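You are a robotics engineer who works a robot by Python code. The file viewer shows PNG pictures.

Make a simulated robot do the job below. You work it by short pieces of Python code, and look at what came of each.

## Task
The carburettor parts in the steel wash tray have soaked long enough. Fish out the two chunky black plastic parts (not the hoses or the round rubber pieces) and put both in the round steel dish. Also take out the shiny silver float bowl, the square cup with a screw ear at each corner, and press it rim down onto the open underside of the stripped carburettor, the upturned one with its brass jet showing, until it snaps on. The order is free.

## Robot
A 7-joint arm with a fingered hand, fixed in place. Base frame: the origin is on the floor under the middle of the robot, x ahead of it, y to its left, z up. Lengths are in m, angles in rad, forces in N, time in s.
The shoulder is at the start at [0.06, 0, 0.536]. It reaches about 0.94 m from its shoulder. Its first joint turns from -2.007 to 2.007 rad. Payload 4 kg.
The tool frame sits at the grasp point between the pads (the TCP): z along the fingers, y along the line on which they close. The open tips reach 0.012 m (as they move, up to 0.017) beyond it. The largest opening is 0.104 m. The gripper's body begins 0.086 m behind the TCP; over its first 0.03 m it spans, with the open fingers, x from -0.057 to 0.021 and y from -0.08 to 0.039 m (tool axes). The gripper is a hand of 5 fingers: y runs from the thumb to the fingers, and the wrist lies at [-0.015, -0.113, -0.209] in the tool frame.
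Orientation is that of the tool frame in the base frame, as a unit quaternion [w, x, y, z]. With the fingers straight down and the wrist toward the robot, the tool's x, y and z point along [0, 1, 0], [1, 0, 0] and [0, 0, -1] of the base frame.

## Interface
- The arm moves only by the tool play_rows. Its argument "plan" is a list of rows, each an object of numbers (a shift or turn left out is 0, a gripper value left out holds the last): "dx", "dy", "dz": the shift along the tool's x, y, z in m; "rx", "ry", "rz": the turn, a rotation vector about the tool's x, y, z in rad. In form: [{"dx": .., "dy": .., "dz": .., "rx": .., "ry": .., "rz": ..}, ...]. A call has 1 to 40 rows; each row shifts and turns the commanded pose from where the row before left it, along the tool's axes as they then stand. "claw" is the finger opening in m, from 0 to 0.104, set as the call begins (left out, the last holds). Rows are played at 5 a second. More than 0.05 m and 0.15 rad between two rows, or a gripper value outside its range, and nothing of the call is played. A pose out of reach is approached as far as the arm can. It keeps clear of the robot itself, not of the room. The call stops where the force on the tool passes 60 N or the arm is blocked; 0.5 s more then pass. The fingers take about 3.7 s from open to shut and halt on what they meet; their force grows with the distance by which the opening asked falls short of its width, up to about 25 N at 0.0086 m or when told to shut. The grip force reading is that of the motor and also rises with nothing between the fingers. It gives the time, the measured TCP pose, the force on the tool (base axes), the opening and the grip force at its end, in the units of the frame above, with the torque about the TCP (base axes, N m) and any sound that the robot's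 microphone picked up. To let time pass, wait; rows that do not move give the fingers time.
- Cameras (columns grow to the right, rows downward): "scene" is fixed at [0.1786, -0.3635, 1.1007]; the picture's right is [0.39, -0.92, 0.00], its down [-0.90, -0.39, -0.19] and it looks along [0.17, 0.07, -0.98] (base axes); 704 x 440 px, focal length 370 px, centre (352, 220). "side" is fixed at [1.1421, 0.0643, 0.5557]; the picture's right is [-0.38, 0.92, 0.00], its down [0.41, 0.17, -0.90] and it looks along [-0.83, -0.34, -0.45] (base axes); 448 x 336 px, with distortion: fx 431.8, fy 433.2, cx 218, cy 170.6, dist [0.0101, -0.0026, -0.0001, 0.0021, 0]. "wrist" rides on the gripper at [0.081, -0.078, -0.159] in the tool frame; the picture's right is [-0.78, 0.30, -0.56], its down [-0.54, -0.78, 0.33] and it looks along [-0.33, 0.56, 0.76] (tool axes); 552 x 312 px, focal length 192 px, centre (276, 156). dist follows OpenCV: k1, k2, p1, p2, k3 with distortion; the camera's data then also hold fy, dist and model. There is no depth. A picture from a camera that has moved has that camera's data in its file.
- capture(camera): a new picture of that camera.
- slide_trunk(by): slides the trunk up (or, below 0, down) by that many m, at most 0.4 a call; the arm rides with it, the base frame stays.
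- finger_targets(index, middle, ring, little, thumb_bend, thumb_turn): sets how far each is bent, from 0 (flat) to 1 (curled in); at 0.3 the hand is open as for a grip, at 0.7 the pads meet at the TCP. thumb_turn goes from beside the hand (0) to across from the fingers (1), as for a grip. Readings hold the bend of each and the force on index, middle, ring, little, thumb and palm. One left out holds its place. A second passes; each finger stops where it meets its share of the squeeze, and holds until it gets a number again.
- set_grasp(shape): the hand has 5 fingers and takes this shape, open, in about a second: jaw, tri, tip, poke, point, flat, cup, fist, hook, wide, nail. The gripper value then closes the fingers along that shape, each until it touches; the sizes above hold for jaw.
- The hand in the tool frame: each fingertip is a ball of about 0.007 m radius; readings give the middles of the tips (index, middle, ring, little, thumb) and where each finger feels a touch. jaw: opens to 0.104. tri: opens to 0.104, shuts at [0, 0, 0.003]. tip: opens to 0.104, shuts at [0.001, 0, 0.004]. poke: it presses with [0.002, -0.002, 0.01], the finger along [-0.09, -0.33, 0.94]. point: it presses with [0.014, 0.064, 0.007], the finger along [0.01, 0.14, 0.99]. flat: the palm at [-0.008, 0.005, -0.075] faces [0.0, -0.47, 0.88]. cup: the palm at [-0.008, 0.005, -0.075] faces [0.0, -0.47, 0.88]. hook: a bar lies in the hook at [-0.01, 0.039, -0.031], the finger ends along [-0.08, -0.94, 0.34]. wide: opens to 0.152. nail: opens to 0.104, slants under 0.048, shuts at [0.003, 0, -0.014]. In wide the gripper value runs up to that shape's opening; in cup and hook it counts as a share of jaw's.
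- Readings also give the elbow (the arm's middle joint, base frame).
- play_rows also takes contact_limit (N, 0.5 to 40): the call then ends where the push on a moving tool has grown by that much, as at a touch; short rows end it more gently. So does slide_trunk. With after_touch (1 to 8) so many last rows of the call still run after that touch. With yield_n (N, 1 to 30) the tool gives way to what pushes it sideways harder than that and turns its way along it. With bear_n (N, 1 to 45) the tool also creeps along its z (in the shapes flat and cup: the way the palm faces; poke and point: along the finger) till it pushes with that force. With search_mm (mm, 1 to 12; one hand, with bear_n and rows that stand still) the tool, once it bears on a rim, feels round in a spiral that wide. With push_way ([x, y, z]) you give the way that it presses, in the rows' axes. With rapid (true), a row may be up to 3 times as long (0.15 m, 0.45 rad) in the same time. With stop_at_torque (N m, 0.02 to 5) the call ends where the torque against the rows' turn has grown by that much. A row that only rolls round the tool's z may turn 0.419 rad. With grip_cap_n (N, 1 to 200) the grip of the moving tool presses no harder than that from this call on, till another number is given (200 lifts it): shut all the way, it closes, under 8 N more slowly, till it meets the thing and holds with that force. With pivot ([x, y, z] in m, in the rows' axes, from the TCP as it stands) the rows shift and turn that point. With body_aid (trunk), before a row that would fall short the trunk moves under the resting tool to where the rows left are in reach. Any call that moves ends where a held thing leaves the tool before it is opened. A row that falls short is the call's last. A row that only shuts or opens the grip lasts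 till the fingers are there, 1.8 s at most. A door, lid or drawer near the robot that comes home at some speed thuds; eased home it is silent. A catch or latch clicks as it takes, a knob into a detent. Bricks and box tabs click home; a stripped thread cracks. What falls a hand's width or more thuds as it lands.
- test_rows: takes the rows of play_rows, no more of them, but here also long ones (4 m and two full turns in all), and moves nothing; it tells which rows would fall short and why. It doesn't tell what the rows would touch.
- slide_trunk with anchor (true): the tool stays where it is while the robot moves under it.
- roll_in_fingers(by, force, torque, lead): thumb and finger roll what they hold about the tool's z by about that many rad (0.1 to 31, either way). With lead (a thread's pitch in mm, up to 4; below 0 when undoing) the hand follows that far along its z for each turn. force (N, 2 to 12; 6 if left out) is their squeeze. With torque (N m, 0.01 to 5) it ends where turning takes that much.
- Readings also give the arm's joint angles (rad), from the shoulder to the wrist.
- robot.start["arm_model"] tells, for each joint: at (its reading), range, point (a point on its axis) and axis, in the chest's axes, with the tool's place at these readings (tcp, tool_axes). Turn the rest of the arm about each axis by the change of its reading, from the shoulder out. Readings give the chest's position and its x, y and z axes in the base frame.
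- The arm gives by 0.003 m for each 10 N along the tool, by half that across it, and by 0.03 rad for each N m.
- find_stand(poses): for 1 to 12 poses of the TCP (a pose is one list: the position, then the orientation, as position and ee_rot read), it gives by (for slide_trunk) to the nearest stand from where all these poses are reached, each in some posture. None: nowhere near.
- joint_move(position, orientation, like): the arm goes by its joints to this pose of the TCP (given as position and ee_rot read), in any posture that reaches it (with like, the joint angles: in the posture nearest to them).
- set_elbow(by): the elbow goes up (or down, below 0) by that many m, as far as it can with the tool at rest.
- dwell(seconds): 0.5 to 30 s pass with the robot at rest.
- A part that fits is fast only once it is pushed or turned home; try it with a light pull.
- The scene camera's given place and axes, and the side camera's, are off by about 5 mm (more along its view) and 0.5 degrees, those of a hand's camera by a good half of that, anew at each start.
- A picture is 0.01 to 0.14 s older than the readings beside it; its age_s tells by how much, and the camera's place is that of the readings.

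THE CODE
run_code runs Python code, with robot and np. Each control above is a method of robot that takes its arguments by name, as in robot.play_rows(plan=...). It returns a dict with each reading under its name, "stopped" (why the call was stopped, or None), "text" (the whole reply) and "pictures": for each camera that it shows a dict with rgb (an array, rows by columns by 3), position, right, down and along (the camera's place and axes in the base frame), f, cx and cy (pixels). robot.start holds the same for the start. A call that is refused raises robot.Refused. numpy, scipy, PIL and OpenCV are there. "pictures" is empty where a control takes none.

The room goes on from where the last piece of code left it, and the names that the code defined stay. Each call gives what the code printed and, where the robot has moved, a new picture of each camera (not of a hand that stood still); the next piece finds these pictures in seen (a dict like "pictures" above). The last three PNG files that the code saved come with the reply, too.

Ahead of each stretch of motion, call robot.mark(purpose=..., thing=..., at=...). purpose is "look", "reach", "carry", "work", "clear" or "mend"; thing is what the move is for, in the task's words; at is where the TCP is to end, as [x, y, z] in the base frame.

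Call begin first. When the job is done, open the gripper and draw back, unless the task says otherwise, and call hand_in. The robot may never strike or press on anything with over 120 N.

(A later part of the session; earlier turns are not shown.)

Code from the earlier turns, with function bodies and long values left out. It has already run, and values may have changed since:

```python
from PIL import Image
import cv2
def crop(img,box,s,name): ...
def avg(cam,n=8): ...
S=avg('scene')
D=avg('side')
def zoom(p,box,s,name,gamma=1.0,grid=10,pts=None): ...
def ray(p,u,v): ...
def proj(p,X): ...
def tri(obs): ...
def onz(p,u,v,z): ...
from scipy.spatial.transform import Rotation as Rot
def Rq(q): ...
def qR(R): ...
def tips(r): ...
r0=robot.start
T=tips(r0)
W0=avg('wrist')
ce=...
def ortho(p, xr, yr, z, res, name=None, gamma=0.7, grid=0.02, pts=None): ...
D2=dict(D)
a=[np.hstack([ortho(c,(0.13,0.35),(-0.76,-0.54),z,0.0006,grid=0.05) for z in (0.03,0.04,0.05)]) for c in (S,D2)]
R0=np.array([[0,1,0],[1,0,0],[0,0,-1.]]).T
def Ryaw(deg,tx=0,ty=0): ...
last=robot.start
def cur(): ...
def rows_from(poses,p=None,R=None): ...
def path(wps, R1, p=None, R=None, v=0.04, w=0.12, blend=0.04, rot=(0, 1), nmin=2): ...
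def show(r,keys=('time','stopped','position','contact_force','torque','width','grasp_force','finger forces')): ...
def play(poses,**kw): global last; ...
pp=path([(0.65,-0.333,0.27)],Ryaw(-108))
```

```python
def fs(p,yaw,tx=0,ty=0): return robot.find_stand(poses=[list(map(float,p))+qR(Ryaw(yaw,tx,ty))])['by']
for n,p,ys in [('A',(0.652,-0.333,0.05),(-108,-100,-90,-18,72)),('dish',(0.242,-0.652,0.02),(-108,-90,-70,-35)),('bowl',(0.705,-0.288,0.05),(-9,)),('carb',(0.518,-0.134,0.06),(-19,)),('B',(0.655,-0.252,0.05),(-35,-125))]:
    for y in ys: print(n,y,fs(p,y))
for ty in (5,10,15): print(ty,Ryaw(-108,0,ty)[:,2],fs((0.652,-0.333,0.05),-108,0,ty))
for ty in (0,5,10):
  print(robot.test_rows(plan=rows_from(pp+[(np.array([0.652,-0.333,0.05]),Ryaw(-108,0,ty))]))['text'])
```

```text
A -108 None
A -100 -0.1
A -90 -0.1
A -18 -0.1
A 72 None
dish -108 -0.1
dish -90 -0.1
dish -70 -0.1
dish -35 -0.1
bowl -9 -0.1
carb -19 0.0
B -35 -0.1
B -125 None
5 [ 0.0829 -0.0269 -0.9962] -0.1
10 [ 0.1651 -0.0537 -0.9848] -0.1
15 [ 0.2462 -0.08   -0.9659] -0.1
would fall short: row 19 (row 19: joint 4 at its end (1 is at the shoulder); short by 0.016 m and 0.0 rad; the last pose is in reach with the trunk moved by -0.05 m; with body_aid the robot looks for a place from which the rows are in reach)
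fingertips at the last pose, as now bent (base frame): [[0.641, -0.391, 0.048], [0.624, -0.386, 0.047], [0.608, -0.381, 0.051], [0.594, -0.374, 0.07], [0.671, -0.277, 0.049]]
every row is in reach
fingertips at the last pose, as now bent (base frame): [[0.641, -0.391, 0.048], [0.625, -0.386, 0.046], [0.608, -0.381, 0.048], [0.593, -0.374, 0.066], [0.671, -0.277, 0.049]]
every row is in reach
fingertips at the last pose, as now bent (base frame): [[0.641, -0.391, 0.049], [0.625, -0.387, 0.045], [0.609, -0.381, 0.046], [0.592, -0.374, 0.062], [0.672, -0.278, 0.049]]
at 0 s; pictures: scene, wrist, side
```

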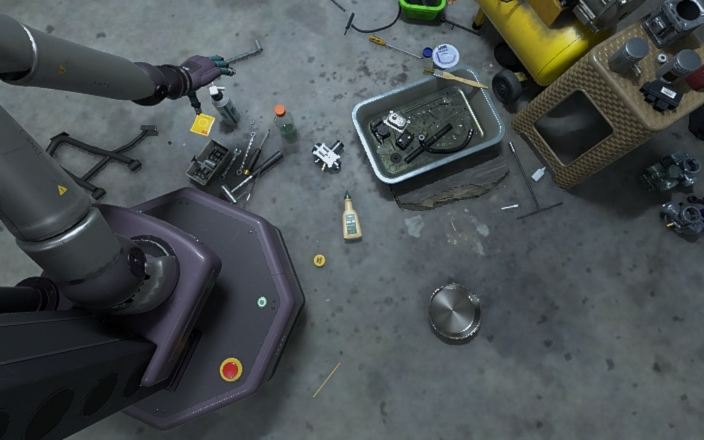

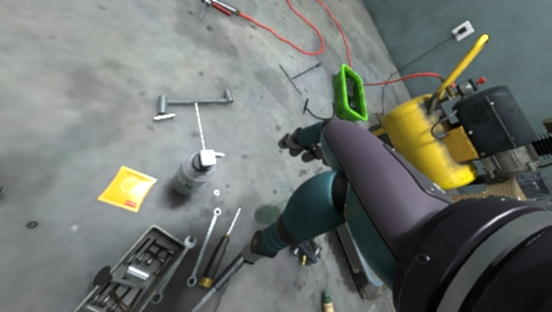

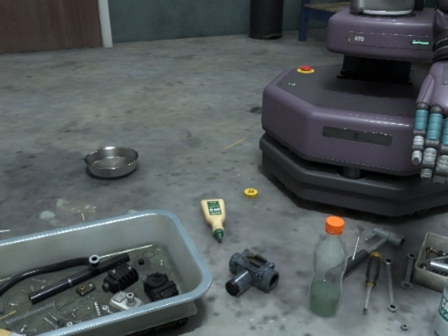

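```python
p0,Rs=cur()
WC=dict(pos=Rs.T@(W0['position']-p0),right=Rs.T@W0['right'],down=Rs.T@W0['down'],along=Rs.T@W0['along'])
print(WC)
def wcam(p,R): return dict(position=p+R@WC['pos'],right=R@WC['right'],down=R@WC['down'],along=R@WC['along'],f=191.5,cx=276.,cy=156.)
RA=Ryaw(-107,0,5)
pp=path([(0.645,-0.331,0.26)],RA)
for i,(p,R) in enumerate(pp): print(i,p,proj(wcam(p,R),[(0.518,-0.134,0.042),(0.705,-0.288,0.05),(0.655,-0.252,0.06),(0.652,-0.333,0.06)]).round().tolist())
```

```text
{'pos': array([ 0.0801, -0.0788, -0.1581]), 'right': array([-0.7753,  0.2957, -0.5581]), 'down': array([-0.5358, -0.7759,  0.3331]), 'along': array([-0.3345,  0.5573,  0.7599])}
0 [0.489  0.1358 0.2813] [[309.0, 246.0], [354.0, 202.0], [349.0, 212.0], [365.0, 223.0]]
1 [0.4957 0.1159 0.2804] [[304.0, 238.0], [348.0, 191.0], [343.0, 201.0], [359.0, 211.0]]
2 [0.5056 0.0861 0.2791] [[296.0, 228.0], [337.0, 176.0], [332.0, 187.0], [350.0, 195.0]]
3 [0.5156 0.0563 0.2777] [[287.0, 221.0], [326.0, 163.0], [322.0, 175.0], [340.0, 180.0]]
4 [0.5255 0.0265 0.2763] [[277.0, 217.0], [314.0, 152.0], [310.0, 165.0], [329.0, 169.0]]
5 [ 0.5355 -0.0033  0.275 ] [[268.0, 216.0], [301.0, 143.0], [298.0, 157.0], [318.0, 159.0]]
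6 [ 0.5454 -0.0331  0.2736] [[258.0, 217.0], [287.0, 137.0], [285.0, 152.0], [306.0, 151.0]]
7 [ 0.5554 -0.0629  0.2723] [[248.0, 222.0], [272.0, 132.0], [271.0, 150.0], [294.0, 145.0]]
8 [ 0.5654 -0.0927  0.2709] [[240.0, 229.0], [257.0, 131.0], [257.0, 150.0], [281.0, 142.0]]
9 [ 0.5753 -0.1224  0.2695] [[233.0, 240.0], [242.0, 132.0], [244.0, 153.0], [268.0, 142.0]]
10 [ 0.5853 -0.1522  0.2682] [[228.0, 254.0], [227.0, 137.0], [231.0, 160.0], [256.0, 144.0]]
11 [ 0.5952 -0.182   0.2668] [[226.0, 270.0], [212.0, 145.0], [219.0, 170.0], [244.0, 149.0]]
12 [ 0.6052 -0.2118  0.2655] [[228.0, 287.0], [199.0, 157.0], [209.0, 184.0], [234.0, 157.0]]
13 [ 0.6151 -0.2416  0.2641] [[233.0, 305.0], [188.0, 173.0], [202.0, 202.0], [225.0, 168.0]]
14 [ 0.6251 -0.2714  0.2627] [[242.0, 322.0], [180.0, 193.0], [198.0, 222.0], [219.0, 182.0]]
15 [ 0.635  -0.3012  0.2614] [[256.0, 336.0], [176.0, 216.0], [200.0, 244.0], [216.0, 198.0]]
16 [ 0.6417 -0.3211  0.2605] [[266.0, 344.0], [177.0, 232.0], [203.0, 259.0], [216.0, 209.0]]
17 [ 0.645 -0.331  0.26 ] [[272.0, 347.0], [178.0, 240.0], [206.0, 267.0], [217.0, 215.0]]
at 0 s; pictures: none, as the robot has not moved
```

```python
robot.mark(purpose='reach',thing='ribbed black plastic part',at=[0.652,-0.333,0.052])
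last=robot.set_grasp(shape='tri'); print(last['fingertips'])
V=[]  # views
def snap(name,n=3):
    d=dict(name=name,r=last,w=avg('wrist',n),s=avg('scene',n),d=avg('side',n)); V.append(d); return d
V.append(dict(name='start',r=robot.start,w=W0,s=S,d=D))
play(path([pp[9][0]],pp[9][1]),claw=0.054)
snap('mid')
play(path([pp[-1][0]],RA))
snap('overA')
last=robot.slide_trunk(by=-0.1); show(last); print(last['text'])
snap('overA2')
for i,n in zip((1,2,3),'abc'): zoom(V[i]['w'],(100,60,400,312),4,n+'.png',0.75,20,proj(V[i]['w'],tips(V[i]['r'])))
```

```text
[[0.0084, 0.0588, 0.003], [-0.0088, 0.0584, 0.0034], [-0.025, -0.0082, -0.0504], [-0.0357, -0.0087, -0.0561], [0.0, -0.0588, 0.0024]]
{'time': 3.7, 'stopped': None, 'position': [0.5746, -0.1216, 0.2692], 'contact_force': [0.4, 0.9, 0.5], 'torque': [0.03, 0.02, 0.0], 'width': 0.0531, 'grasp_force': 0.2, 'finger forces': [0.0, 0.0, 0.0, 0.1, 0.0, 0.1]} yaw -60.3 z [ 0.0508  0.0114 -0.9986]
{'time': 6.0, 'stopped': None, 'position': [0.6461, -0.3303, 0.2601], 'contact_force': [0.4, 0.3, 0.1], 'torque': [-0.04, 0.01, 0.0], 'width': 0.0531, 'grasp_force': 0.1, 'finger forces': [0.0, 0.1, 0.1, 0.0, 0.1, 0.0]} yaw -106.6 z [ 0.0833 -0.0242 -0.9962]
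{'time': 7.6, 'stopped': None, 'position': [0.6478, -0.3303, 0.1622], 'contact_force': [-0.1, 0.3, 0.1], 'torque': [0.02, 0.01, -0.01], 'width': 0.0531, 'grasp_force': 0.1, 'finger forces': [0.0, 0.0, 0.0, 0.1, 0.0, 0.0]} yaw -106.5 z [ 0.0853 -0.0244 -0.9961]
time: 7.6
position: [0.6478, -0.3303, 0.1622]
ee_rot: [0.006, 0.989, -0.143, 0.044]
contact_force: [-0.1, 0.3, 0.1]
torque: [0.02, 0.01, -0.01]
width: 0.0531
grasp_force: 0.1
shape: tri
bend: [0.49, 0.49, 0.95, 0.96, 0.5, 1.0]
finger forces: [0.0, 0.0, 0.0, 0.1, 0.0, 0.0]
fingertips: [[0.0083, 0.0336, 0.0038], [-0.0098, 0.034, 0.0039], [-0.0244, -0.0075, -0.0552], [-0.0373, -0.0072, -0.0621], [0.0008, -0.0338, 0.0028]]
joint angles: [-0.105, 1.58, -1.349, 0.922, 0.846, 1.049, 1.297]
elbow: [0.4077, 0.0365, 0.4341]
trunk travel left (down, up): [-0.016, 0.974]
chest position: [0.0014, 0.0002, 0.4358]
chest axes: [[1.0, 0.0, -0.0028], [0.0, 1.0, -0.0008], [0.0028, 0.0008, 1.0]]
at 8 s; pictures: scene, wrist, side, a.png, b.png, c.png
```

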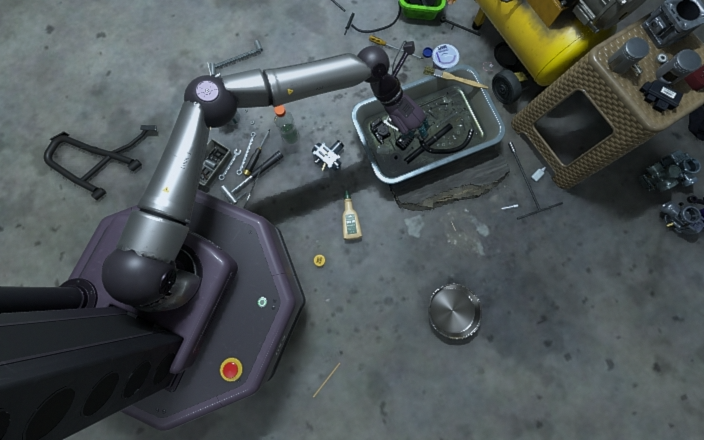

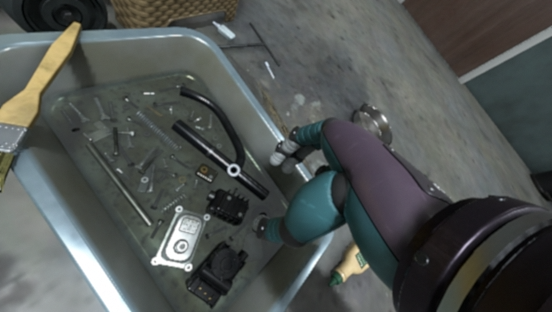

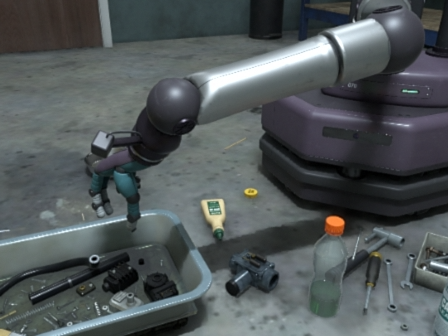

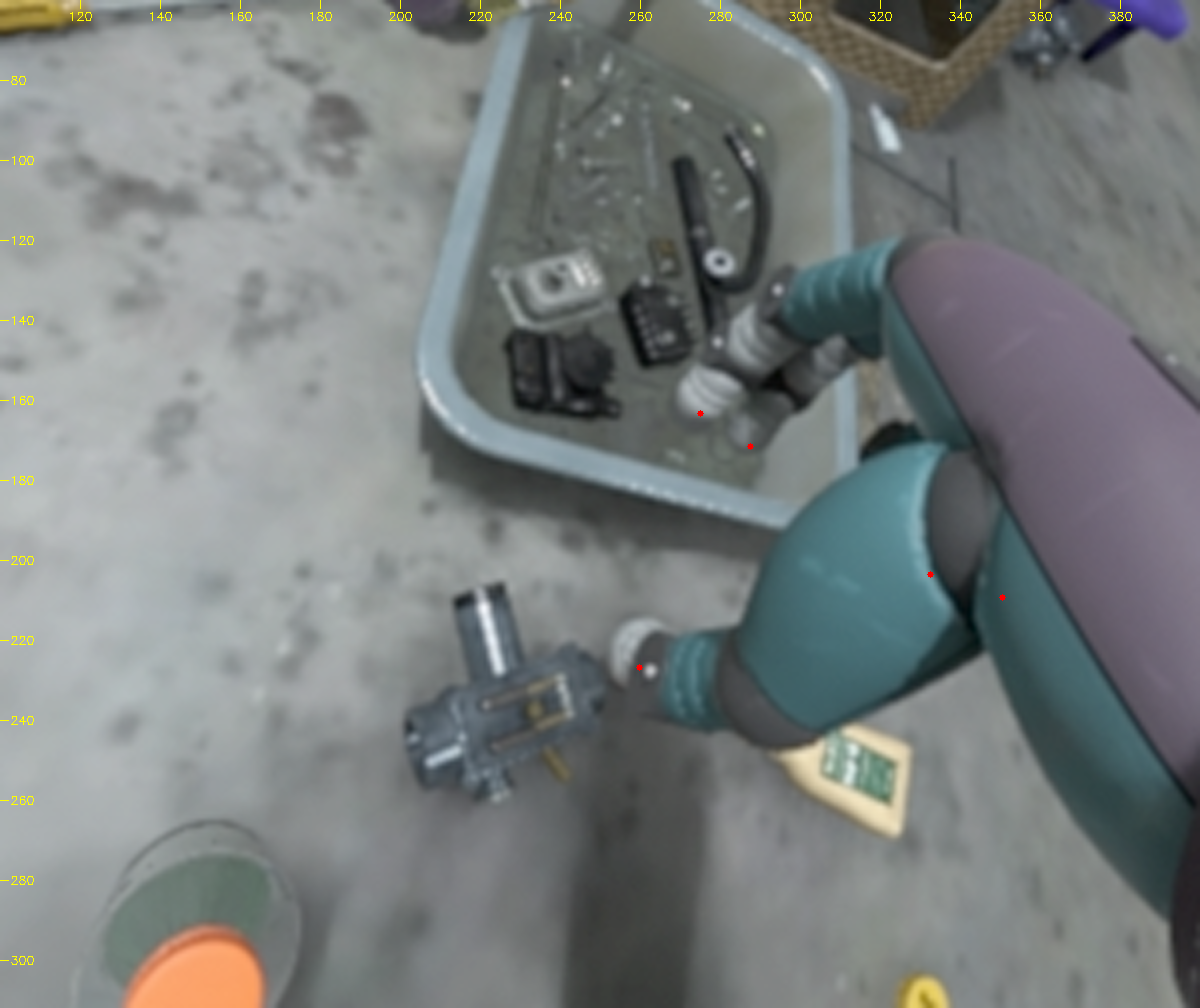

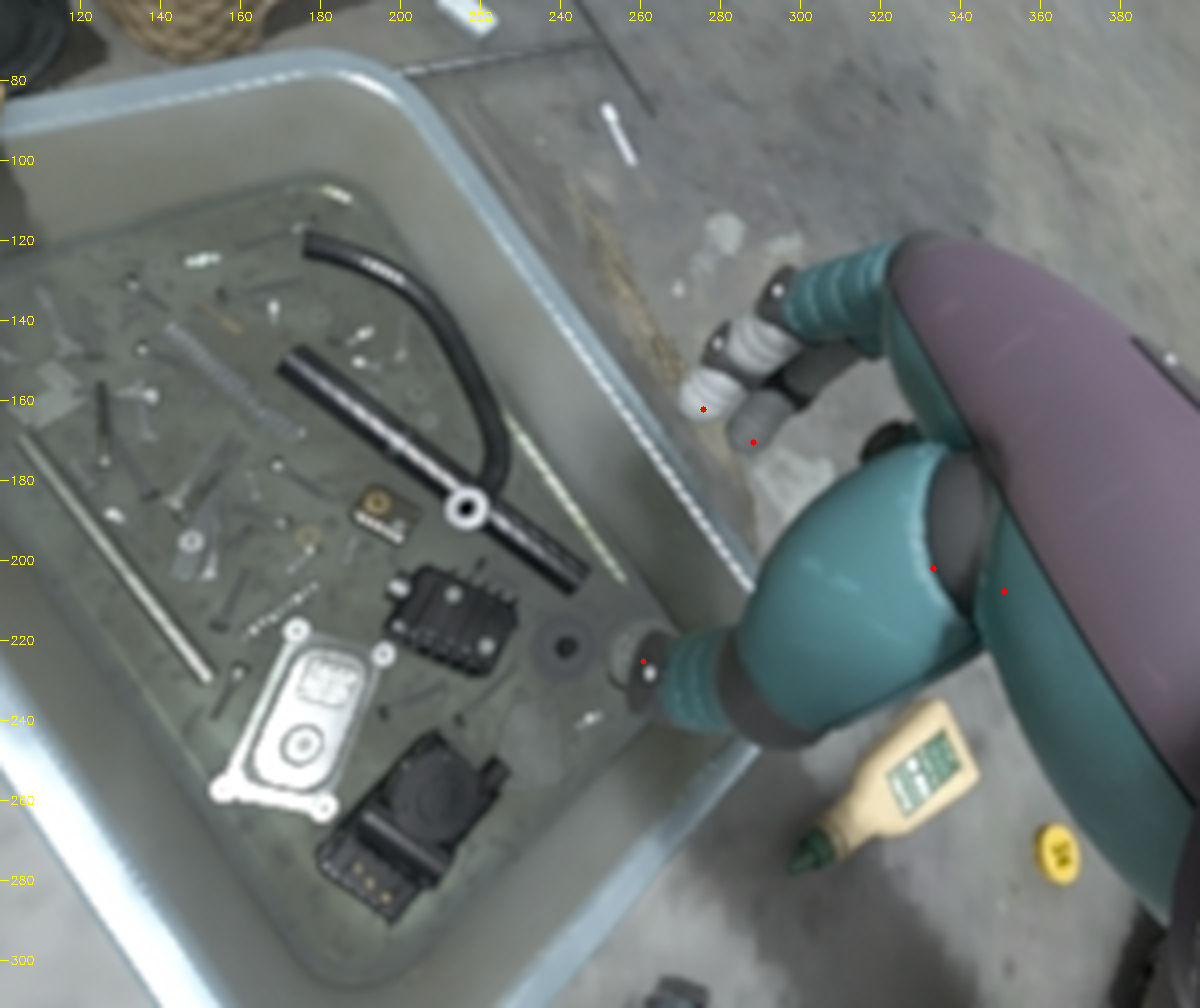

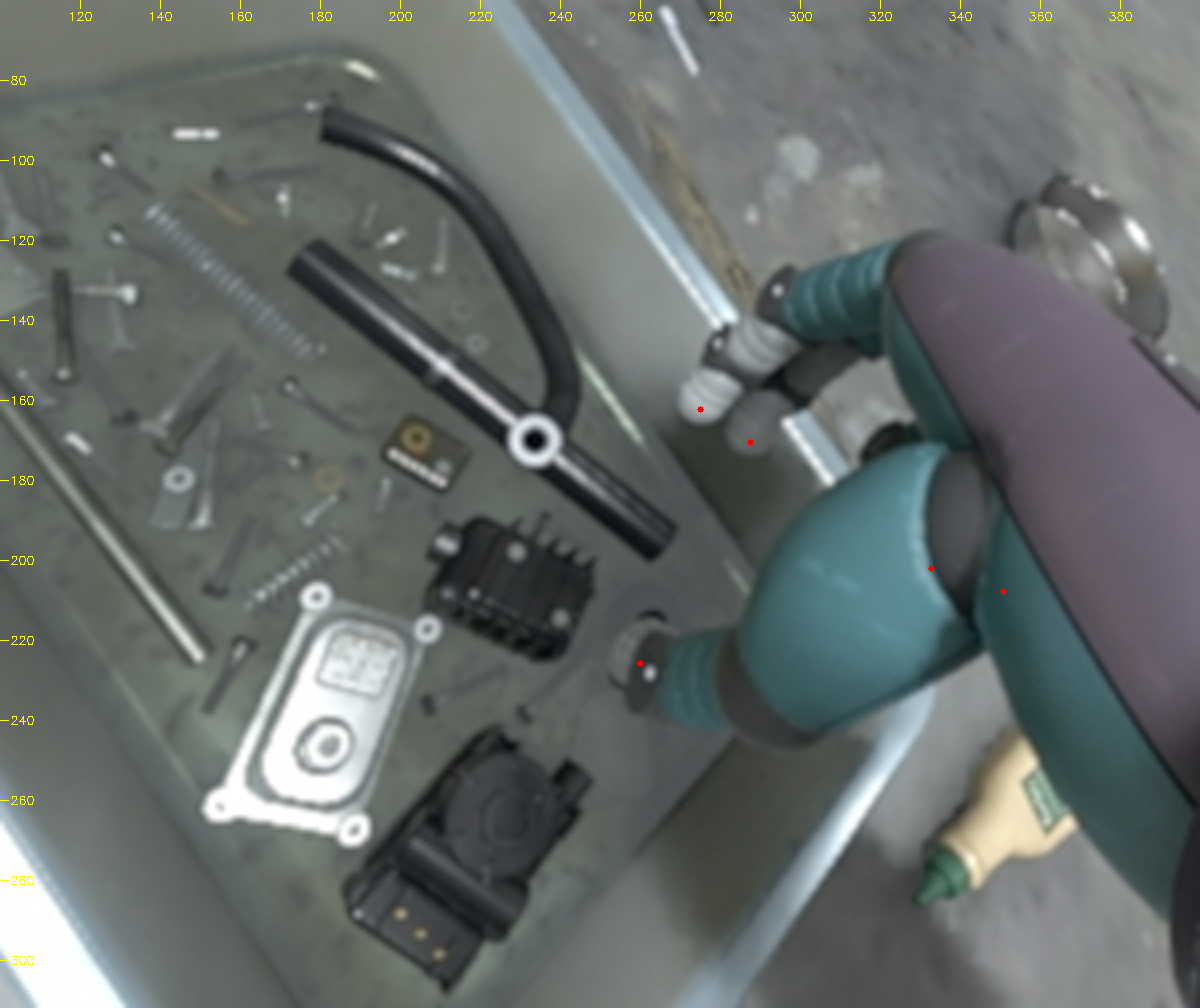

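```python
zoom(V[1]['w'],(195,200,260,265),16,'a.png',0.75,5)
zoom(V[1]['w'],(215,110,295,170),14,'b.png',0.75,5)
zoom(V[3]['d'],(60,180,240,310),7,'c.png',0.75,10,proj(V[3]['d'],tips(V[3]['r'])))
```

```text
at 8 s; pictures: a.png, b.png, c.png
```

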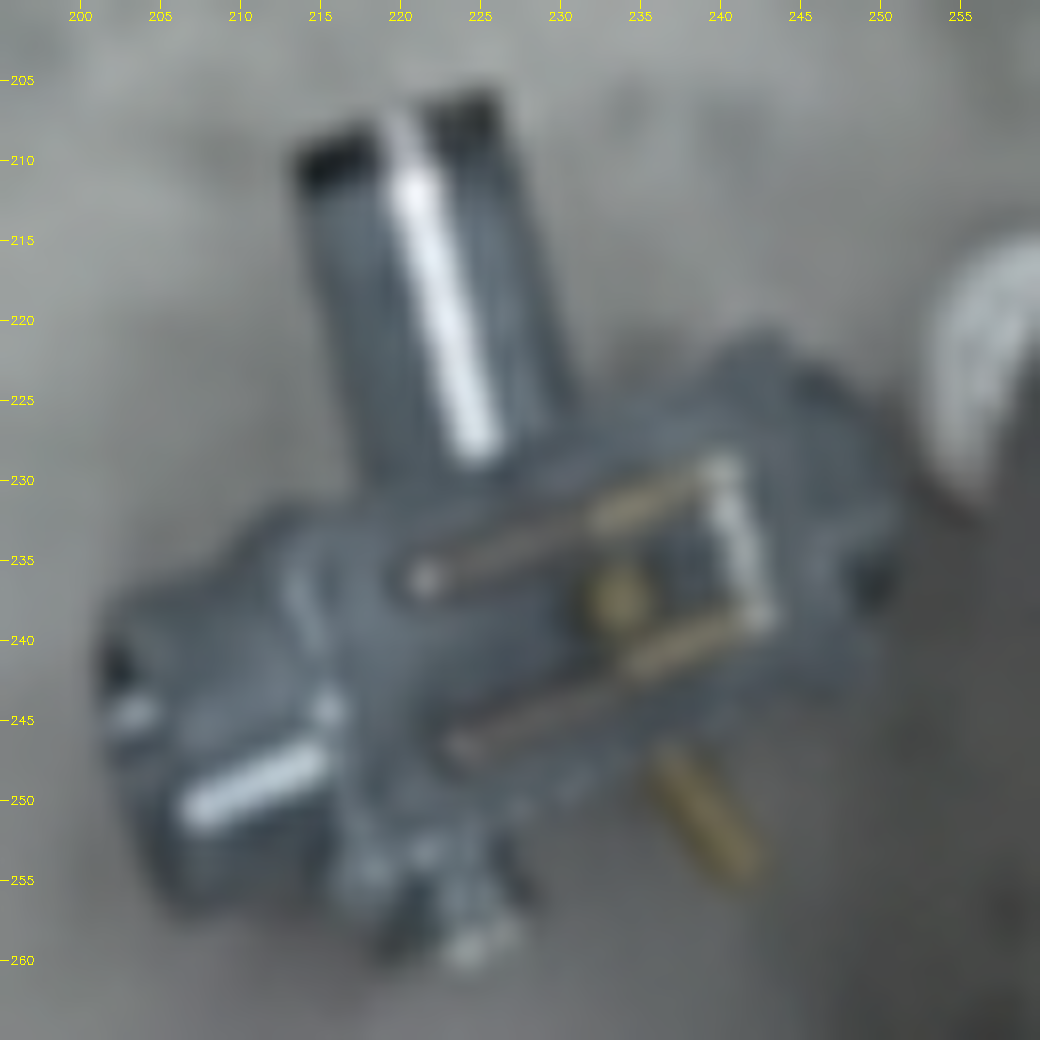

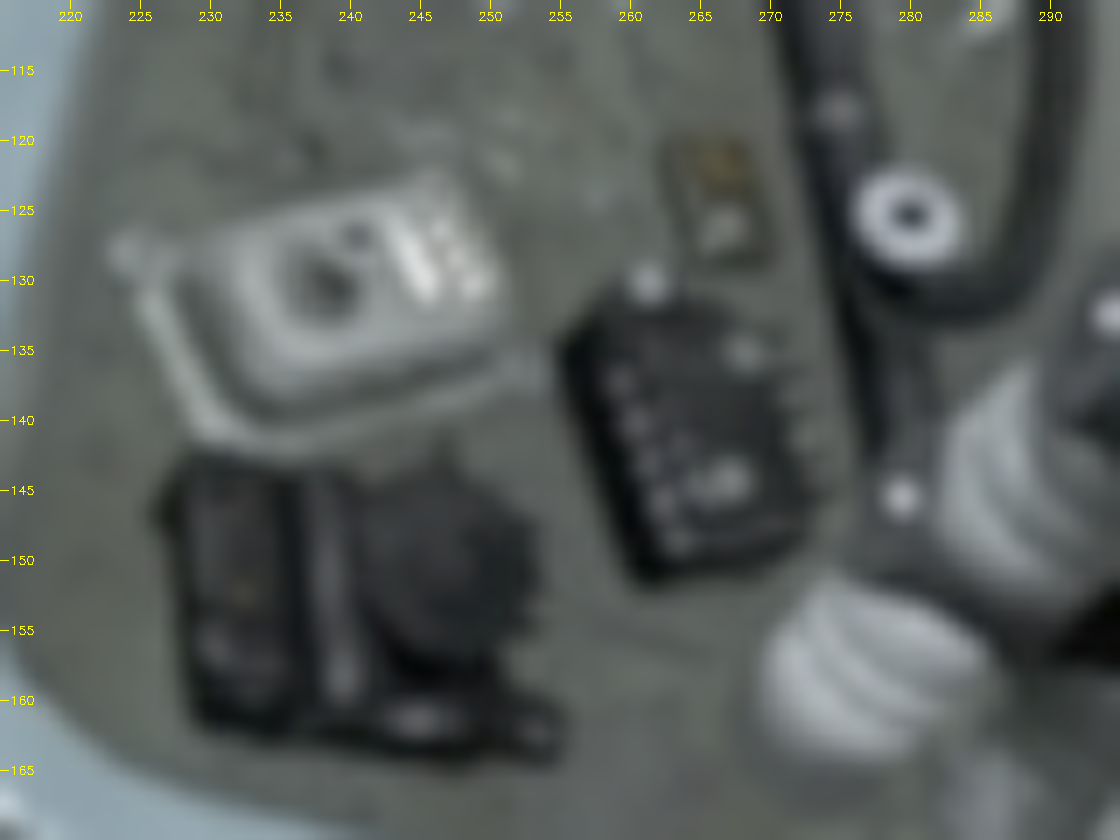

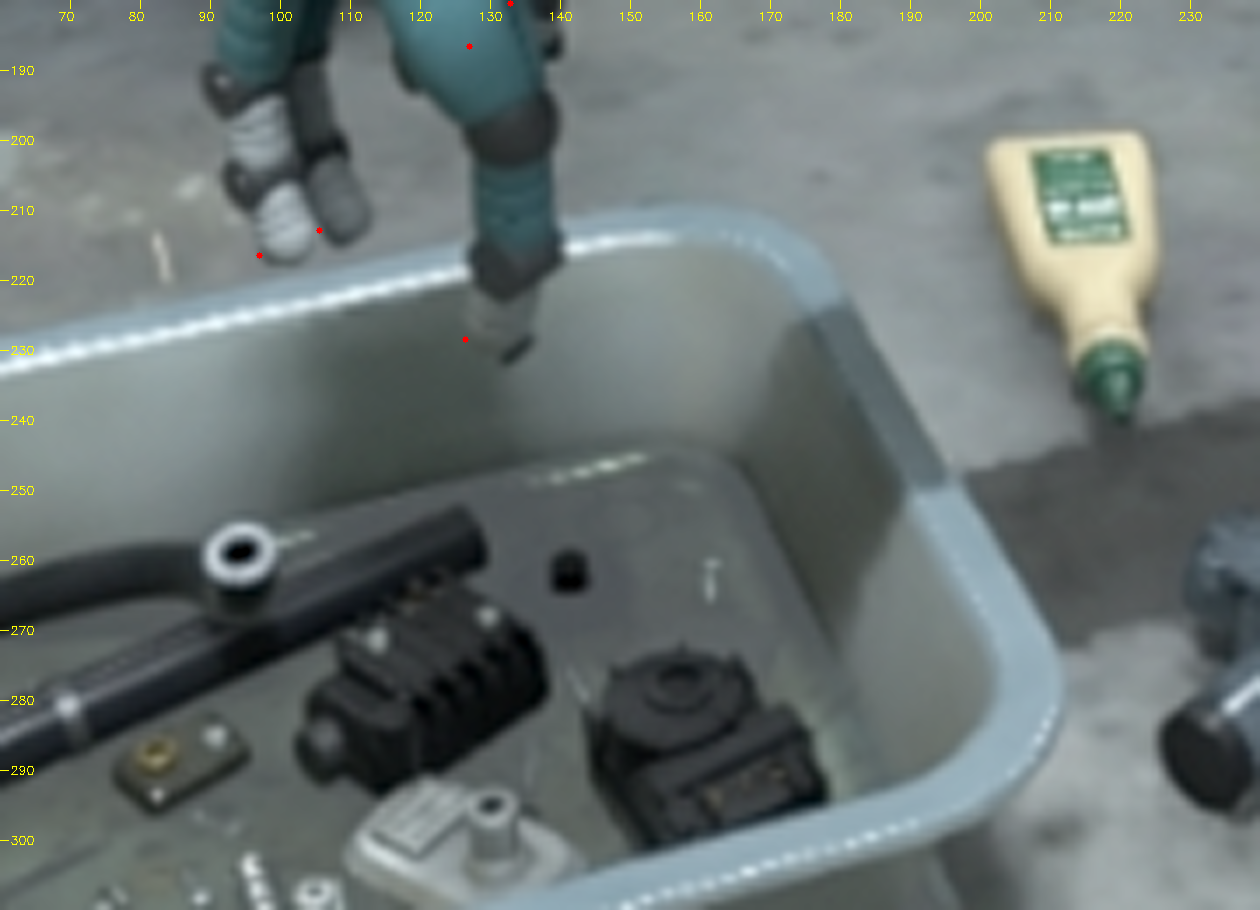

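```python
from scipy.optimize import least_squares
z4=lambda x,y:(100+x/4,60+y/4)
OBS={
'ring':{'S':(421.6,137.2),'D':(94.3,258.7),1:(280,125.4),2:z4(467,509),3:z4(535,440)},
'screwA':{'S':(409,137.4),'D':(113.8,271.4),1:(268.2,135.2),2:z4(453,594),3:z4(517,552)},
'screwB':{'S':(400.3,140.2),'D':(129.7,267.9),1:(266.8,144.4),2:z4(486,646),3:z4(561,618)},
'spigot':{'S':(395.1,115.5),'D':(130.2,295),1:(240.4,126.8),2:z4(304,744),3:z4(329,747)},
'e1':{'S':(408.6,121.6),'D':(104.9,307.4),2:z4(296,630),3:z4(316,597)},
'e2':{1:(252,136.2),2:z4(384,654),3:z4(427,629)},
'e3':{'S':(385.2,121.7),2:z4(324,806),3:z4(353,830)},
'e4':{'S':(391.3,111.9),1:(224.6,128),2:z4(222,788),3:z4(219,806)},
'brass':{'S':(425,133),'D':(82.1,287.5),1:(266,121.8),2:z4(377,503),3:z4(416,438)},
'diaph':{'S':(395.8,157.3),'D':(141.3,260.5),2:z4(567,647)},
'washer':{2:z4(191,541),3:z4(178,479),'D':(69.6,323.8)},
'bwasher':{2:z4(307,537),3:z4(328,478),'S':(421.4,125.5)},
'ycap':{'S':(320,260.5),'D':(251,191.8),2:z4(1061,853)},
'jet':{'D':(253.3,256),1:(233.7,237.5)},
'Bround':{'D':(157,277.3),3:z4(508,820)},
'Bpin':{'D':(166.6,292),3:z4(421,934),2:z4(371,883)},
'c1':{'S':(323.3,144),'D':(258.3,274),1:(213.3,233.7)},
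'c2':{'S':(314.3,152.6),'D':(272,264.5),1:(218,254.8)},
'c3':{'S':(329.7,166.2),'D':(246.5,250.3)},
'c4':{'S':(338.7,156.8),'D':(232.8,259),1:(242.5,223.2)},
}
# known points: (view, tip index, camera, uv, sigma)
KN=[(3,0,'D',(100.6,213.8),1.),(3,1,'D',(109,211),1.),(3,4,'D',(131.5,226.5),1.5),(0,3,'D',(416.3,160.3),1.5),(0,2,'D',(426,176),2),
    (3,0,'W',z4(703,400),1.),(3,1,'W',z4(751,433),1.),(3,4,'W',z4(640,655),1.5),(0,1,'W',(293.8,151.2),1.),(0,2,'W',(306,157.7),1.),(0,4,'S',(198,110.5),1.5)]
def adj(p,x):
    q=dict(p); Rm=Rot.from_rotvec(x[3:]).as_matrix(); q['position']=p['position']+x[:3]
    for k in ('right','down','along'): q[k]=Rm@p[k]
    return q
def wadj(p,r,xm,xv=np.zeros(6)):
    R=Rq(r['ee_rot']); return adj(p,np.r_[R@xm[:3],R@xm[3:]]+xv)
def BA(verbose=True):
    global CAM,PT,XM,XS,XD
    names=list(OBS); nv=len(V)
    def cams(x):
        c={'S':adj(S,x[:6]),'D':adj(D,x[6:12])}
        for i in range(nv): c[i]=wadj(V[i]['w'],V[i]['r'],x[12:18],x[18+6*i:24+6*i])
        return c
    n0=18+6*nv; c0=cams(np.zeros(n0))
    X0=np.concatenate([tri([(c0[k],*uv) for k,uv in OBS[n].items()])[0] for n in names])
    sig=np.r_[[.005]*3,[.009]*3,[.005]*3,[.009]*3,[.003]*3,[.005]*3,([.0005]*3+[.002]*3)*nv]
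    def f(x):
        c=cams(x); res=[x[:n0]/sig]
        for j,n in enumerate(names):
            X=x[n0+3*j:n0+3*j+3]
            for k,uv in OBS[n].items(): res.append((proj(c[k],X)[0]-uv)/0.35)
        for v,t,cam,uv,s in KN: res.append((proj(c[v if cam=='W' else cam],tips(V[v]['r'])[t])[0]-uv)/s)
        return np.concatenate(res)
    s=least_squares(f,np.r_[np.zeros(n0),X0],x_scale=0.001,loss='soft_l1',f_scale=1.5); x=s.x
    CAM=cams(x); XS,XD,XM=x[:6],x[6:12],x[12:18]; PT={n:x[n0+3*j:n0+3*j+3] for j,n in enumerate(names)}
    sd=np.sqrt(np.diag(np.linalg.inv(s.jac.T@s.jac)))
    if verbose:
        print(XS,XD,XM,s.cost)
        for j,n in enumerate(names): print(n,PT[n],sd[n0+3*j:n0+3*j+3],{k:round(float(np.linalg.norm(proj(CAM[k],PT[n])[0]-uv)),1) for k,uv in OBS[n].items()})
        for v,t,cam,uv,s_ in KN: print(v,t,cam,proj(CAM[v if cam=='W' else cam],tips(V[v]['r'])[t])[0]-uv)
BA()
ortho(CAM[3],(0.57,0.77),(-0.40,-0.19),0.055,0.0002,'a.png',grid=0.01,gamma=0.55)
```

```text
[-0.0005  0.0022  0.0016  0.0013 -0.0003 -0.0048] [ 0.0016 -0.0012 -0.0007  0.001  -0.0021  0.0081] [-0.0008  0.0002  0.0014  0.0065 -0.0026  0.002 ] 23.329109352410285
ring [ 0.6685 -0.3754  0.078 ] [0.001  0.001  0.0016] {'S': 0.1, 'D': 0.1, 1: 0.3, 2: 0.3, 3: 0.1}
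screwA [ 0.6631 -0.3412  0.057 ] [0.001  0.0009 0.0016] {'S': 0.1, 'D': 0.1, 1: 0.2, 2: 0.0, 3: 0.1}
screwB [ 0.6441 -0.3207  0.0572] [0.001  0.0009 0.0016] {'S': 0.1, 'D': 0.2, 1: 0.1, 2: 0.1, 3: 0.3}
spigot [ 0.709  -0.2764  0.0652] [0.0009 0.0009 0.0015] {'S': 0.4, 'D': 0.2, 1: 0.4, 2: 0.2, 3: 0.2}
e1 [ 0.7215 -0.3208  0.033 ] [0.001  0.001  0.0017] {'S': 0.2, 'D': 0.1, 2: 0.1, 3: 0.1}
e2 [ 0.6839 -0.315   0.0333] [0.001  0.001  0.0024] {1: 0.3, 2: 0.2, 3: 0.0}
e3 [ 0.6935 -0.254   0.0335] [0.001  0.001  0.0026] {'S': 0.0, 2: 0.3, 3: 0.2}
e4 [ 0.7318 -0.2593  0.0331] [0.001 0.001 0.002] {'S': 0.1, 1: 0.1, 2: 0.2, 3: 0.1}
brass [ 0.7029 -0.3809  0.0389] [0.001  0.0011 0.0018] {'S': 0.2, 'D': 0.2, 1: 0.7, 2: 0.1, 3: 0.1}
diaph [ 0.598  -0.3273  0.037 ] [0.0012 0.001  0.0018] {'S': 0.4, 'D': 0.3, 2: 0.5}
washer [ 0.7712 -0.3521  0.0308] [0.001  0.0011 0.0018] {2: 0.1, 3: 0.0, 'D': 0.1}
bwasher [ 0.7278 -0.3622  0.0291] [0.001  0.0012 0.0027] {2: 0.2, 3: 0.2, 'S': 0.2}
ycap [ 0.2232 -0.2379  0.0121] [0.0019 0.0015 0.0025] {'S': 0.4, 'D': 0.3, 2: 0.1}
jet [ 0.5217 -0.1311  0.0537] [0.0014 0.001  0.0019] {'D': 0.3, 1: 0.3}
Bround [ 0.654  -0.2592  0.0636] [0.0011 0.0009 0.0017] {'D': 0.3, 3: 0.2}
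Bpin [ 0.6725 -0.2303  0.057 ] [0.001  0.0009 0.0016] {'D': 0.2, 3: 0.1, 2: 0.1}
c1 [ 0.5496 -0.1094  0.0398] [0.0012 0.001  0.0016] {'S': 0.3, 'D': 0.8, 1: 0.3}
c2 [ 0.514  -0.0959  0.0396] [0.0013 0.0009 0.0017] {'S': 0.5, 'D': 0.2, 1: 0.2}
c3 [ 0.4924 -0.1542  0.0394] [0.0014 0.001  0.0017] {'S': 0.1, 'D': 0.1}
c4 [ 0.5294 -0.1673  0.0405] [0.0013 0.001  0.0017] {'S': 0.3, 'D': 0.5, 1: 0.8}
3 0 D [0.8032 0.5246]
3 1 D [ 0.9106 -0.2356]
3 4 D [-0.7719 -0.0905]
0 3 D [-0.0787  0.3503]
0 2 D [-0.3395  0.2929]
3 0 W [-0.4738  0.0082]
3 1 W [0.1866 0.0297]
3 4 W [ 0.0105 -0.2351]
0 1 W [-0.1498 -0.7565]
0 2 W [ 0.1683 -0.5158]
0 4 S [0.0418 0.0879]
at 8 s; pictures: a.png
```

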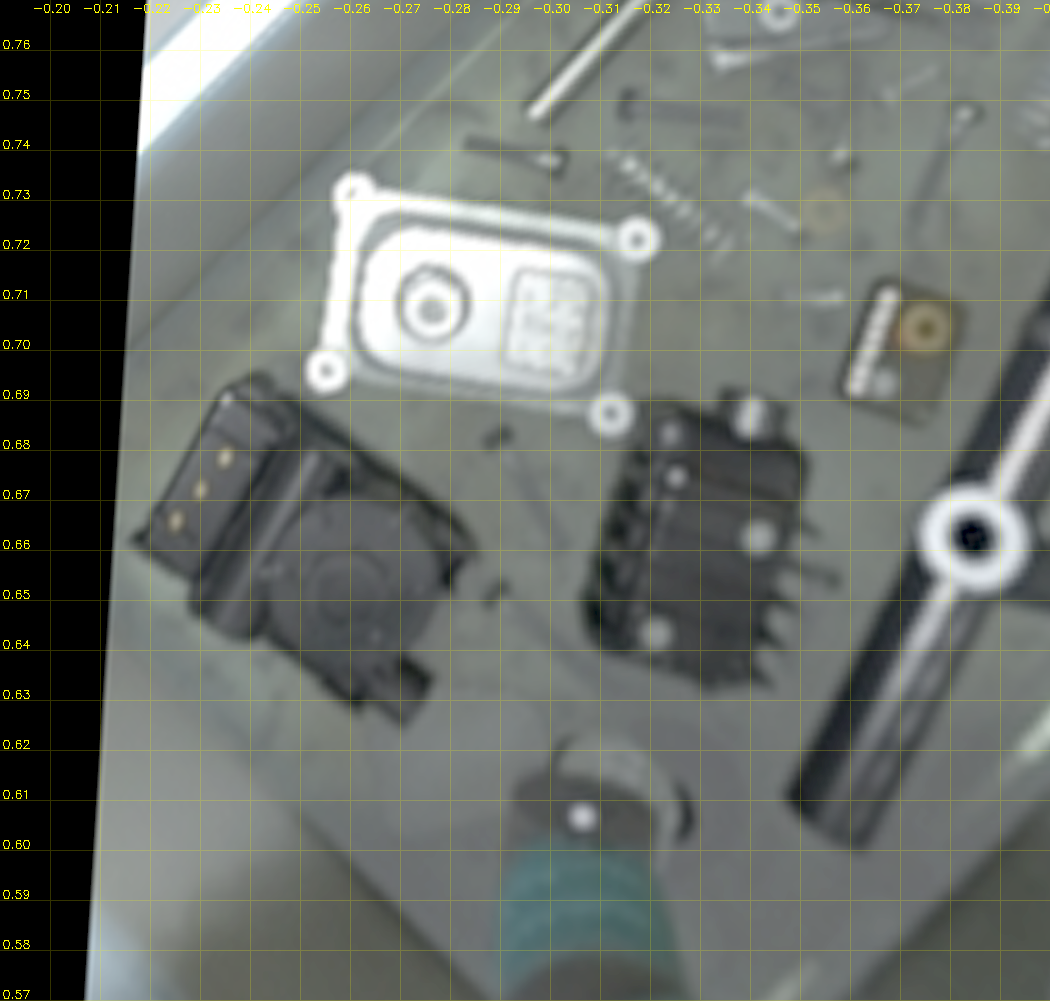

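```python
gA=np.array([0.653,-0.3305,0.046]); RA=Ryaw(-106,0,5)
robot.mark(purpose='reach',thing='ribbed black plastic part',at=gA.tolist())
play(path([gA-RA[:,2]*0.05],RA,v=0.025),claw=0.047)
play(path([gA],RA,v=0.012),contact_limit=4)
d=snap('atA')
def cw(d): return wadj(d['w'],d['r'],XM)
def cd(d): return adj(d['d'],XD)
def cs(d): return adj(d['s'],XS)
zoom(d['w'],(170,100,350,290),5,'a.png',0.6,20,proj(cw(d),tips(last)))
zoom(d['d'],(60,200,200,320),7,'b.png',0.6,10,proj(cd(d),tips(last)))
```

```text
{'time': 9.1, 'stopped': None, 'position': [0.6479, -0.328, 0.0934], 'contact_force': [0.3, 0.5, 0.4], 'torque': [0.01, 0.01, 0.0], 'width': 0.0476, 'grasp_force': 0.1, 'finger forces': [0.1, 0.0, 0.0, 0.1, 0.0, 0.0]} yaw -106.5 z [ 0.0853 -0.0244 -0.9961]
{'time': 11.5, 'stopped': None, 'position': [0.6529, -0.332, 0.0462], 'contact_force': [-0.8, 0.1, 0.1], 'torque': [0.0, 0.0, -0.01], 'width': 0.0476, 'grasp_force': 0.0, 'finger forces': [0.0, 0.1, 0.0, 0.0, 0.1, 0.0]} yaw -106.1 z [ 0.0814 -0.0236 -0.9964]
at 12 s; pictures: scene, wrist, side, a.png, b.png
```

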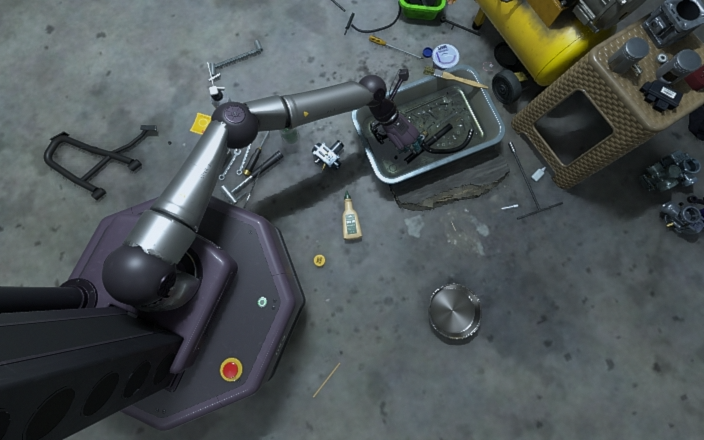

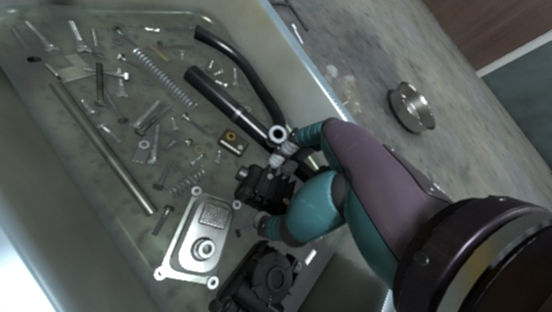

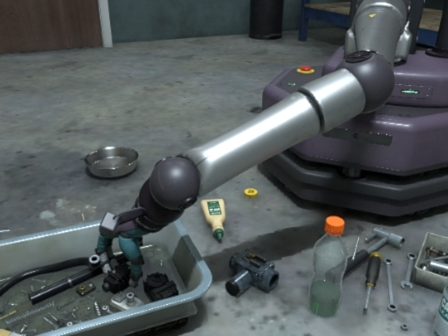

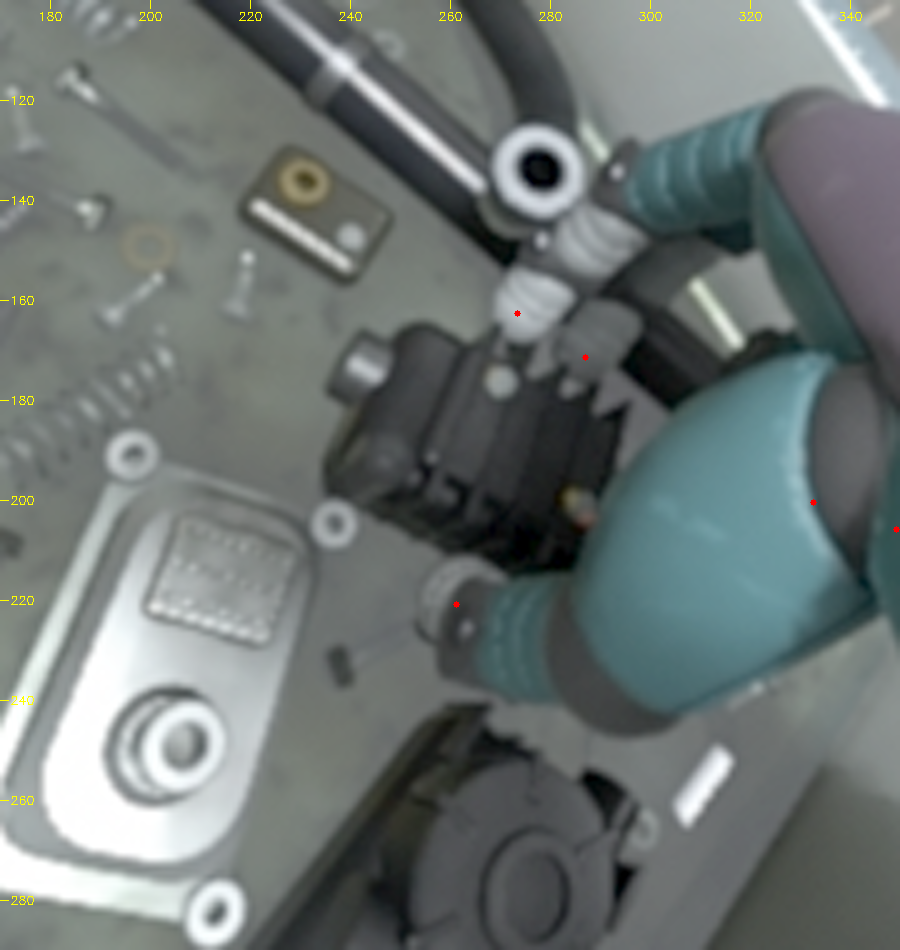

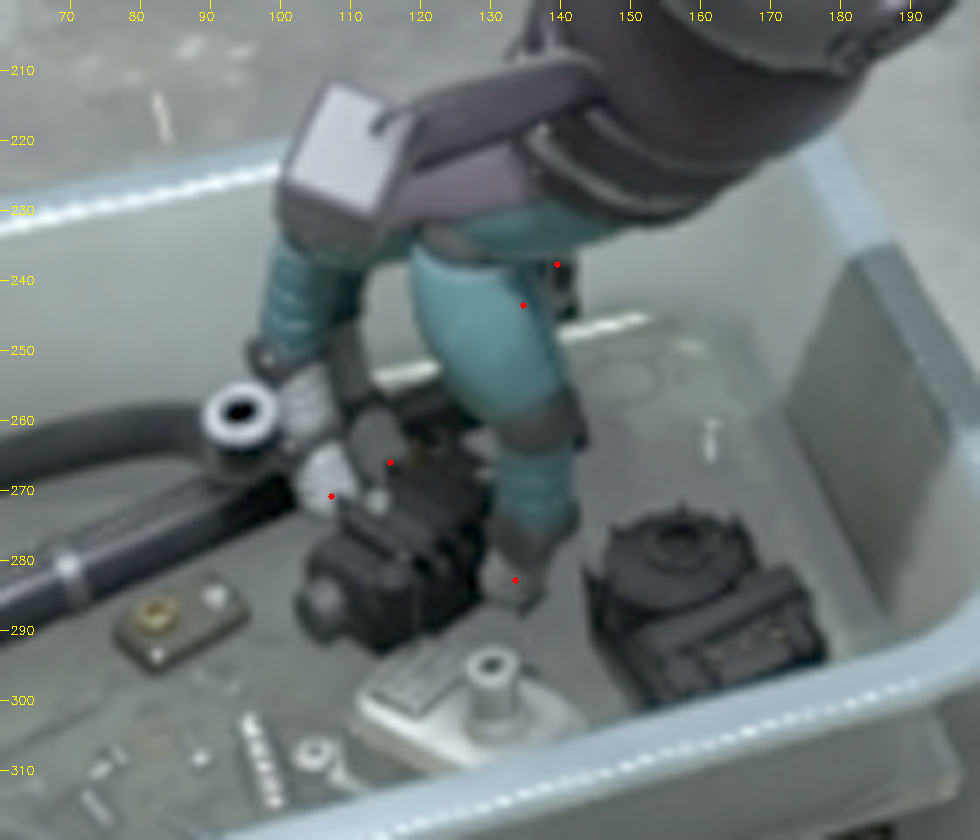

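```python
def hold(n=1,**kw):
    global last
    last=robot.play_rows(plan=[dict(dx=0,dy=0,dz=0)]*n,**kw); show(last); return last
hold(1,claw=0.0,grip_cap_n=16)
print(last['text'])
```

```text
{'time': 13.2, 'stopped': None, 'position': [0.6531, -0.3323, 0.0461], 'contact_force': [0.8, -0.5, 0.8], 'torque': [-0.04, -0.01, 0.07], 'width': 0.0315, 'grasp_force': 15.9, 'finger forces': [7.8, 7.2, 0.1, 0.1, 14.9, 0.0]} yaw -106.1 z [ 0.0814 -0.0236 -0.9964]
time: 13.2
position: [0.6531, -0.3323, 0.0461]
ee_rot: [0.006, 0.989, -0.14, 0.042]
contact_force: [0.8, -0.5, 0.8]
mean force: [-0.04, 0.28, 0.17]
torque: [-0.04, -0.01, 0.07]
width: 0.0315
grasp_force: 15.9
shape: tri
bend: [0.58, 0.58, 1.0, 1.0, 0.57, 1.0]
finger forces: [7.8, 7.2, 0.1, 0.1, 14.9, 0.0]
fingertips: [[0.0091, 0.0225, 0.0038], [-0.0083, 0.0232, 0.0037], [-0.0234, -0.0064, -0.0618], [-0.0364, -0.0073, -0.068], [0.0006, -0.0253, 0.0031]]
touch: [[0.0086, 0.0176, 0.0038], [-0.0089, 0.0184, 0.0044], -, -, [-0.0001, -0.0202, 0.0032]]
joint angles: [-0.017, 1.78, -1.328, 0.721, 0.866, 0.984, 1.461]
elbow: [0.4013, 0.0053, 0.3617]
joints allow a turn about the tool's z of: [0.349, -0.698]
trunk travel left (down, up): [-0.016, 0.974]
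chest position: [0.0013, -0.0, 0.4353]
chest axes: [[1.0, 0.0, -0.0028], [0.0, 1.0, -0.0007], [0.0028, 0.0007, 1.0]]
at 13 s; pictures: scene, wrist, side
```

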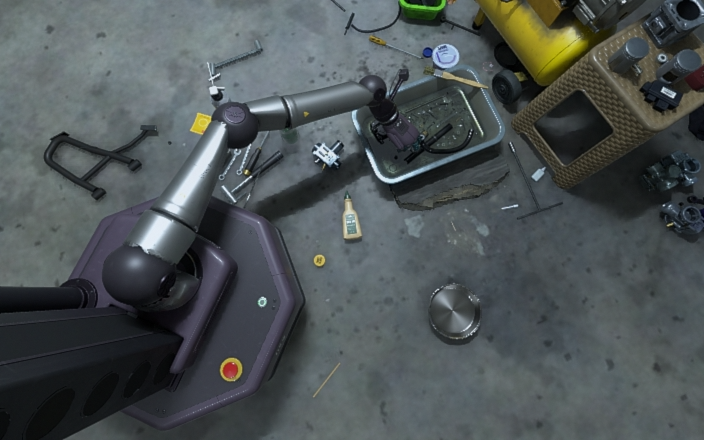

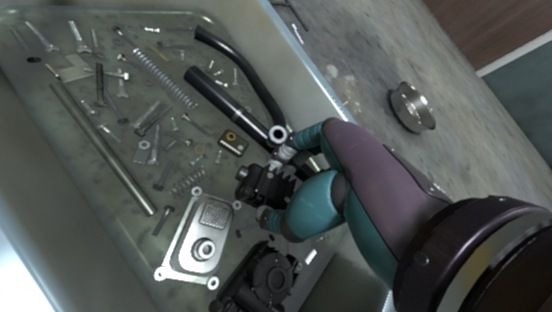

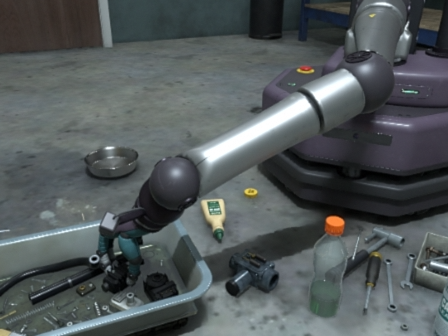

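```python
a=[ortho(CAM['S'],(0.15,0.33),(-0.745,-0.565),z,0.0003,grid=0.02) for z in (0.002,0.04)]
Image.fromarray(np.hstack(a)).save('a.png')
def circ(c,r,z,n=24): t=np.linspace(0,2*np.pi,n,endpoint=False); return np.stack([c[0]+r*np.cos(t),c[1]+r*np.sin(t),np.full(n,z)],1)
dc=onz(CAM['S'],452.9,310.4,0.002); print(dc)
zoom(D,(70,135,150,190),12,'b.png',0.7,10,proj(CAM['D'],np.vstack([circ(dc,0.073,0.04),circ(dc,0.063,0.0)])))
c4=cw(V[4])
a=[ortho(c,(0.60,0.72),(-0.31,-0.19),0.05,0.0002,grid=0.01,gamma=0.5) for c in (CAM['S'],CAM[1],CAM[3],c4)]
Image.fromarray(np.vstack([np.hstack(a[:2]),np.hstack(a[2:])])).save('c.png')
```

```text
[ 0.2418 -0.6494  0.002 ]
at 13 s; pictures: a.png, b.png, c.png
```

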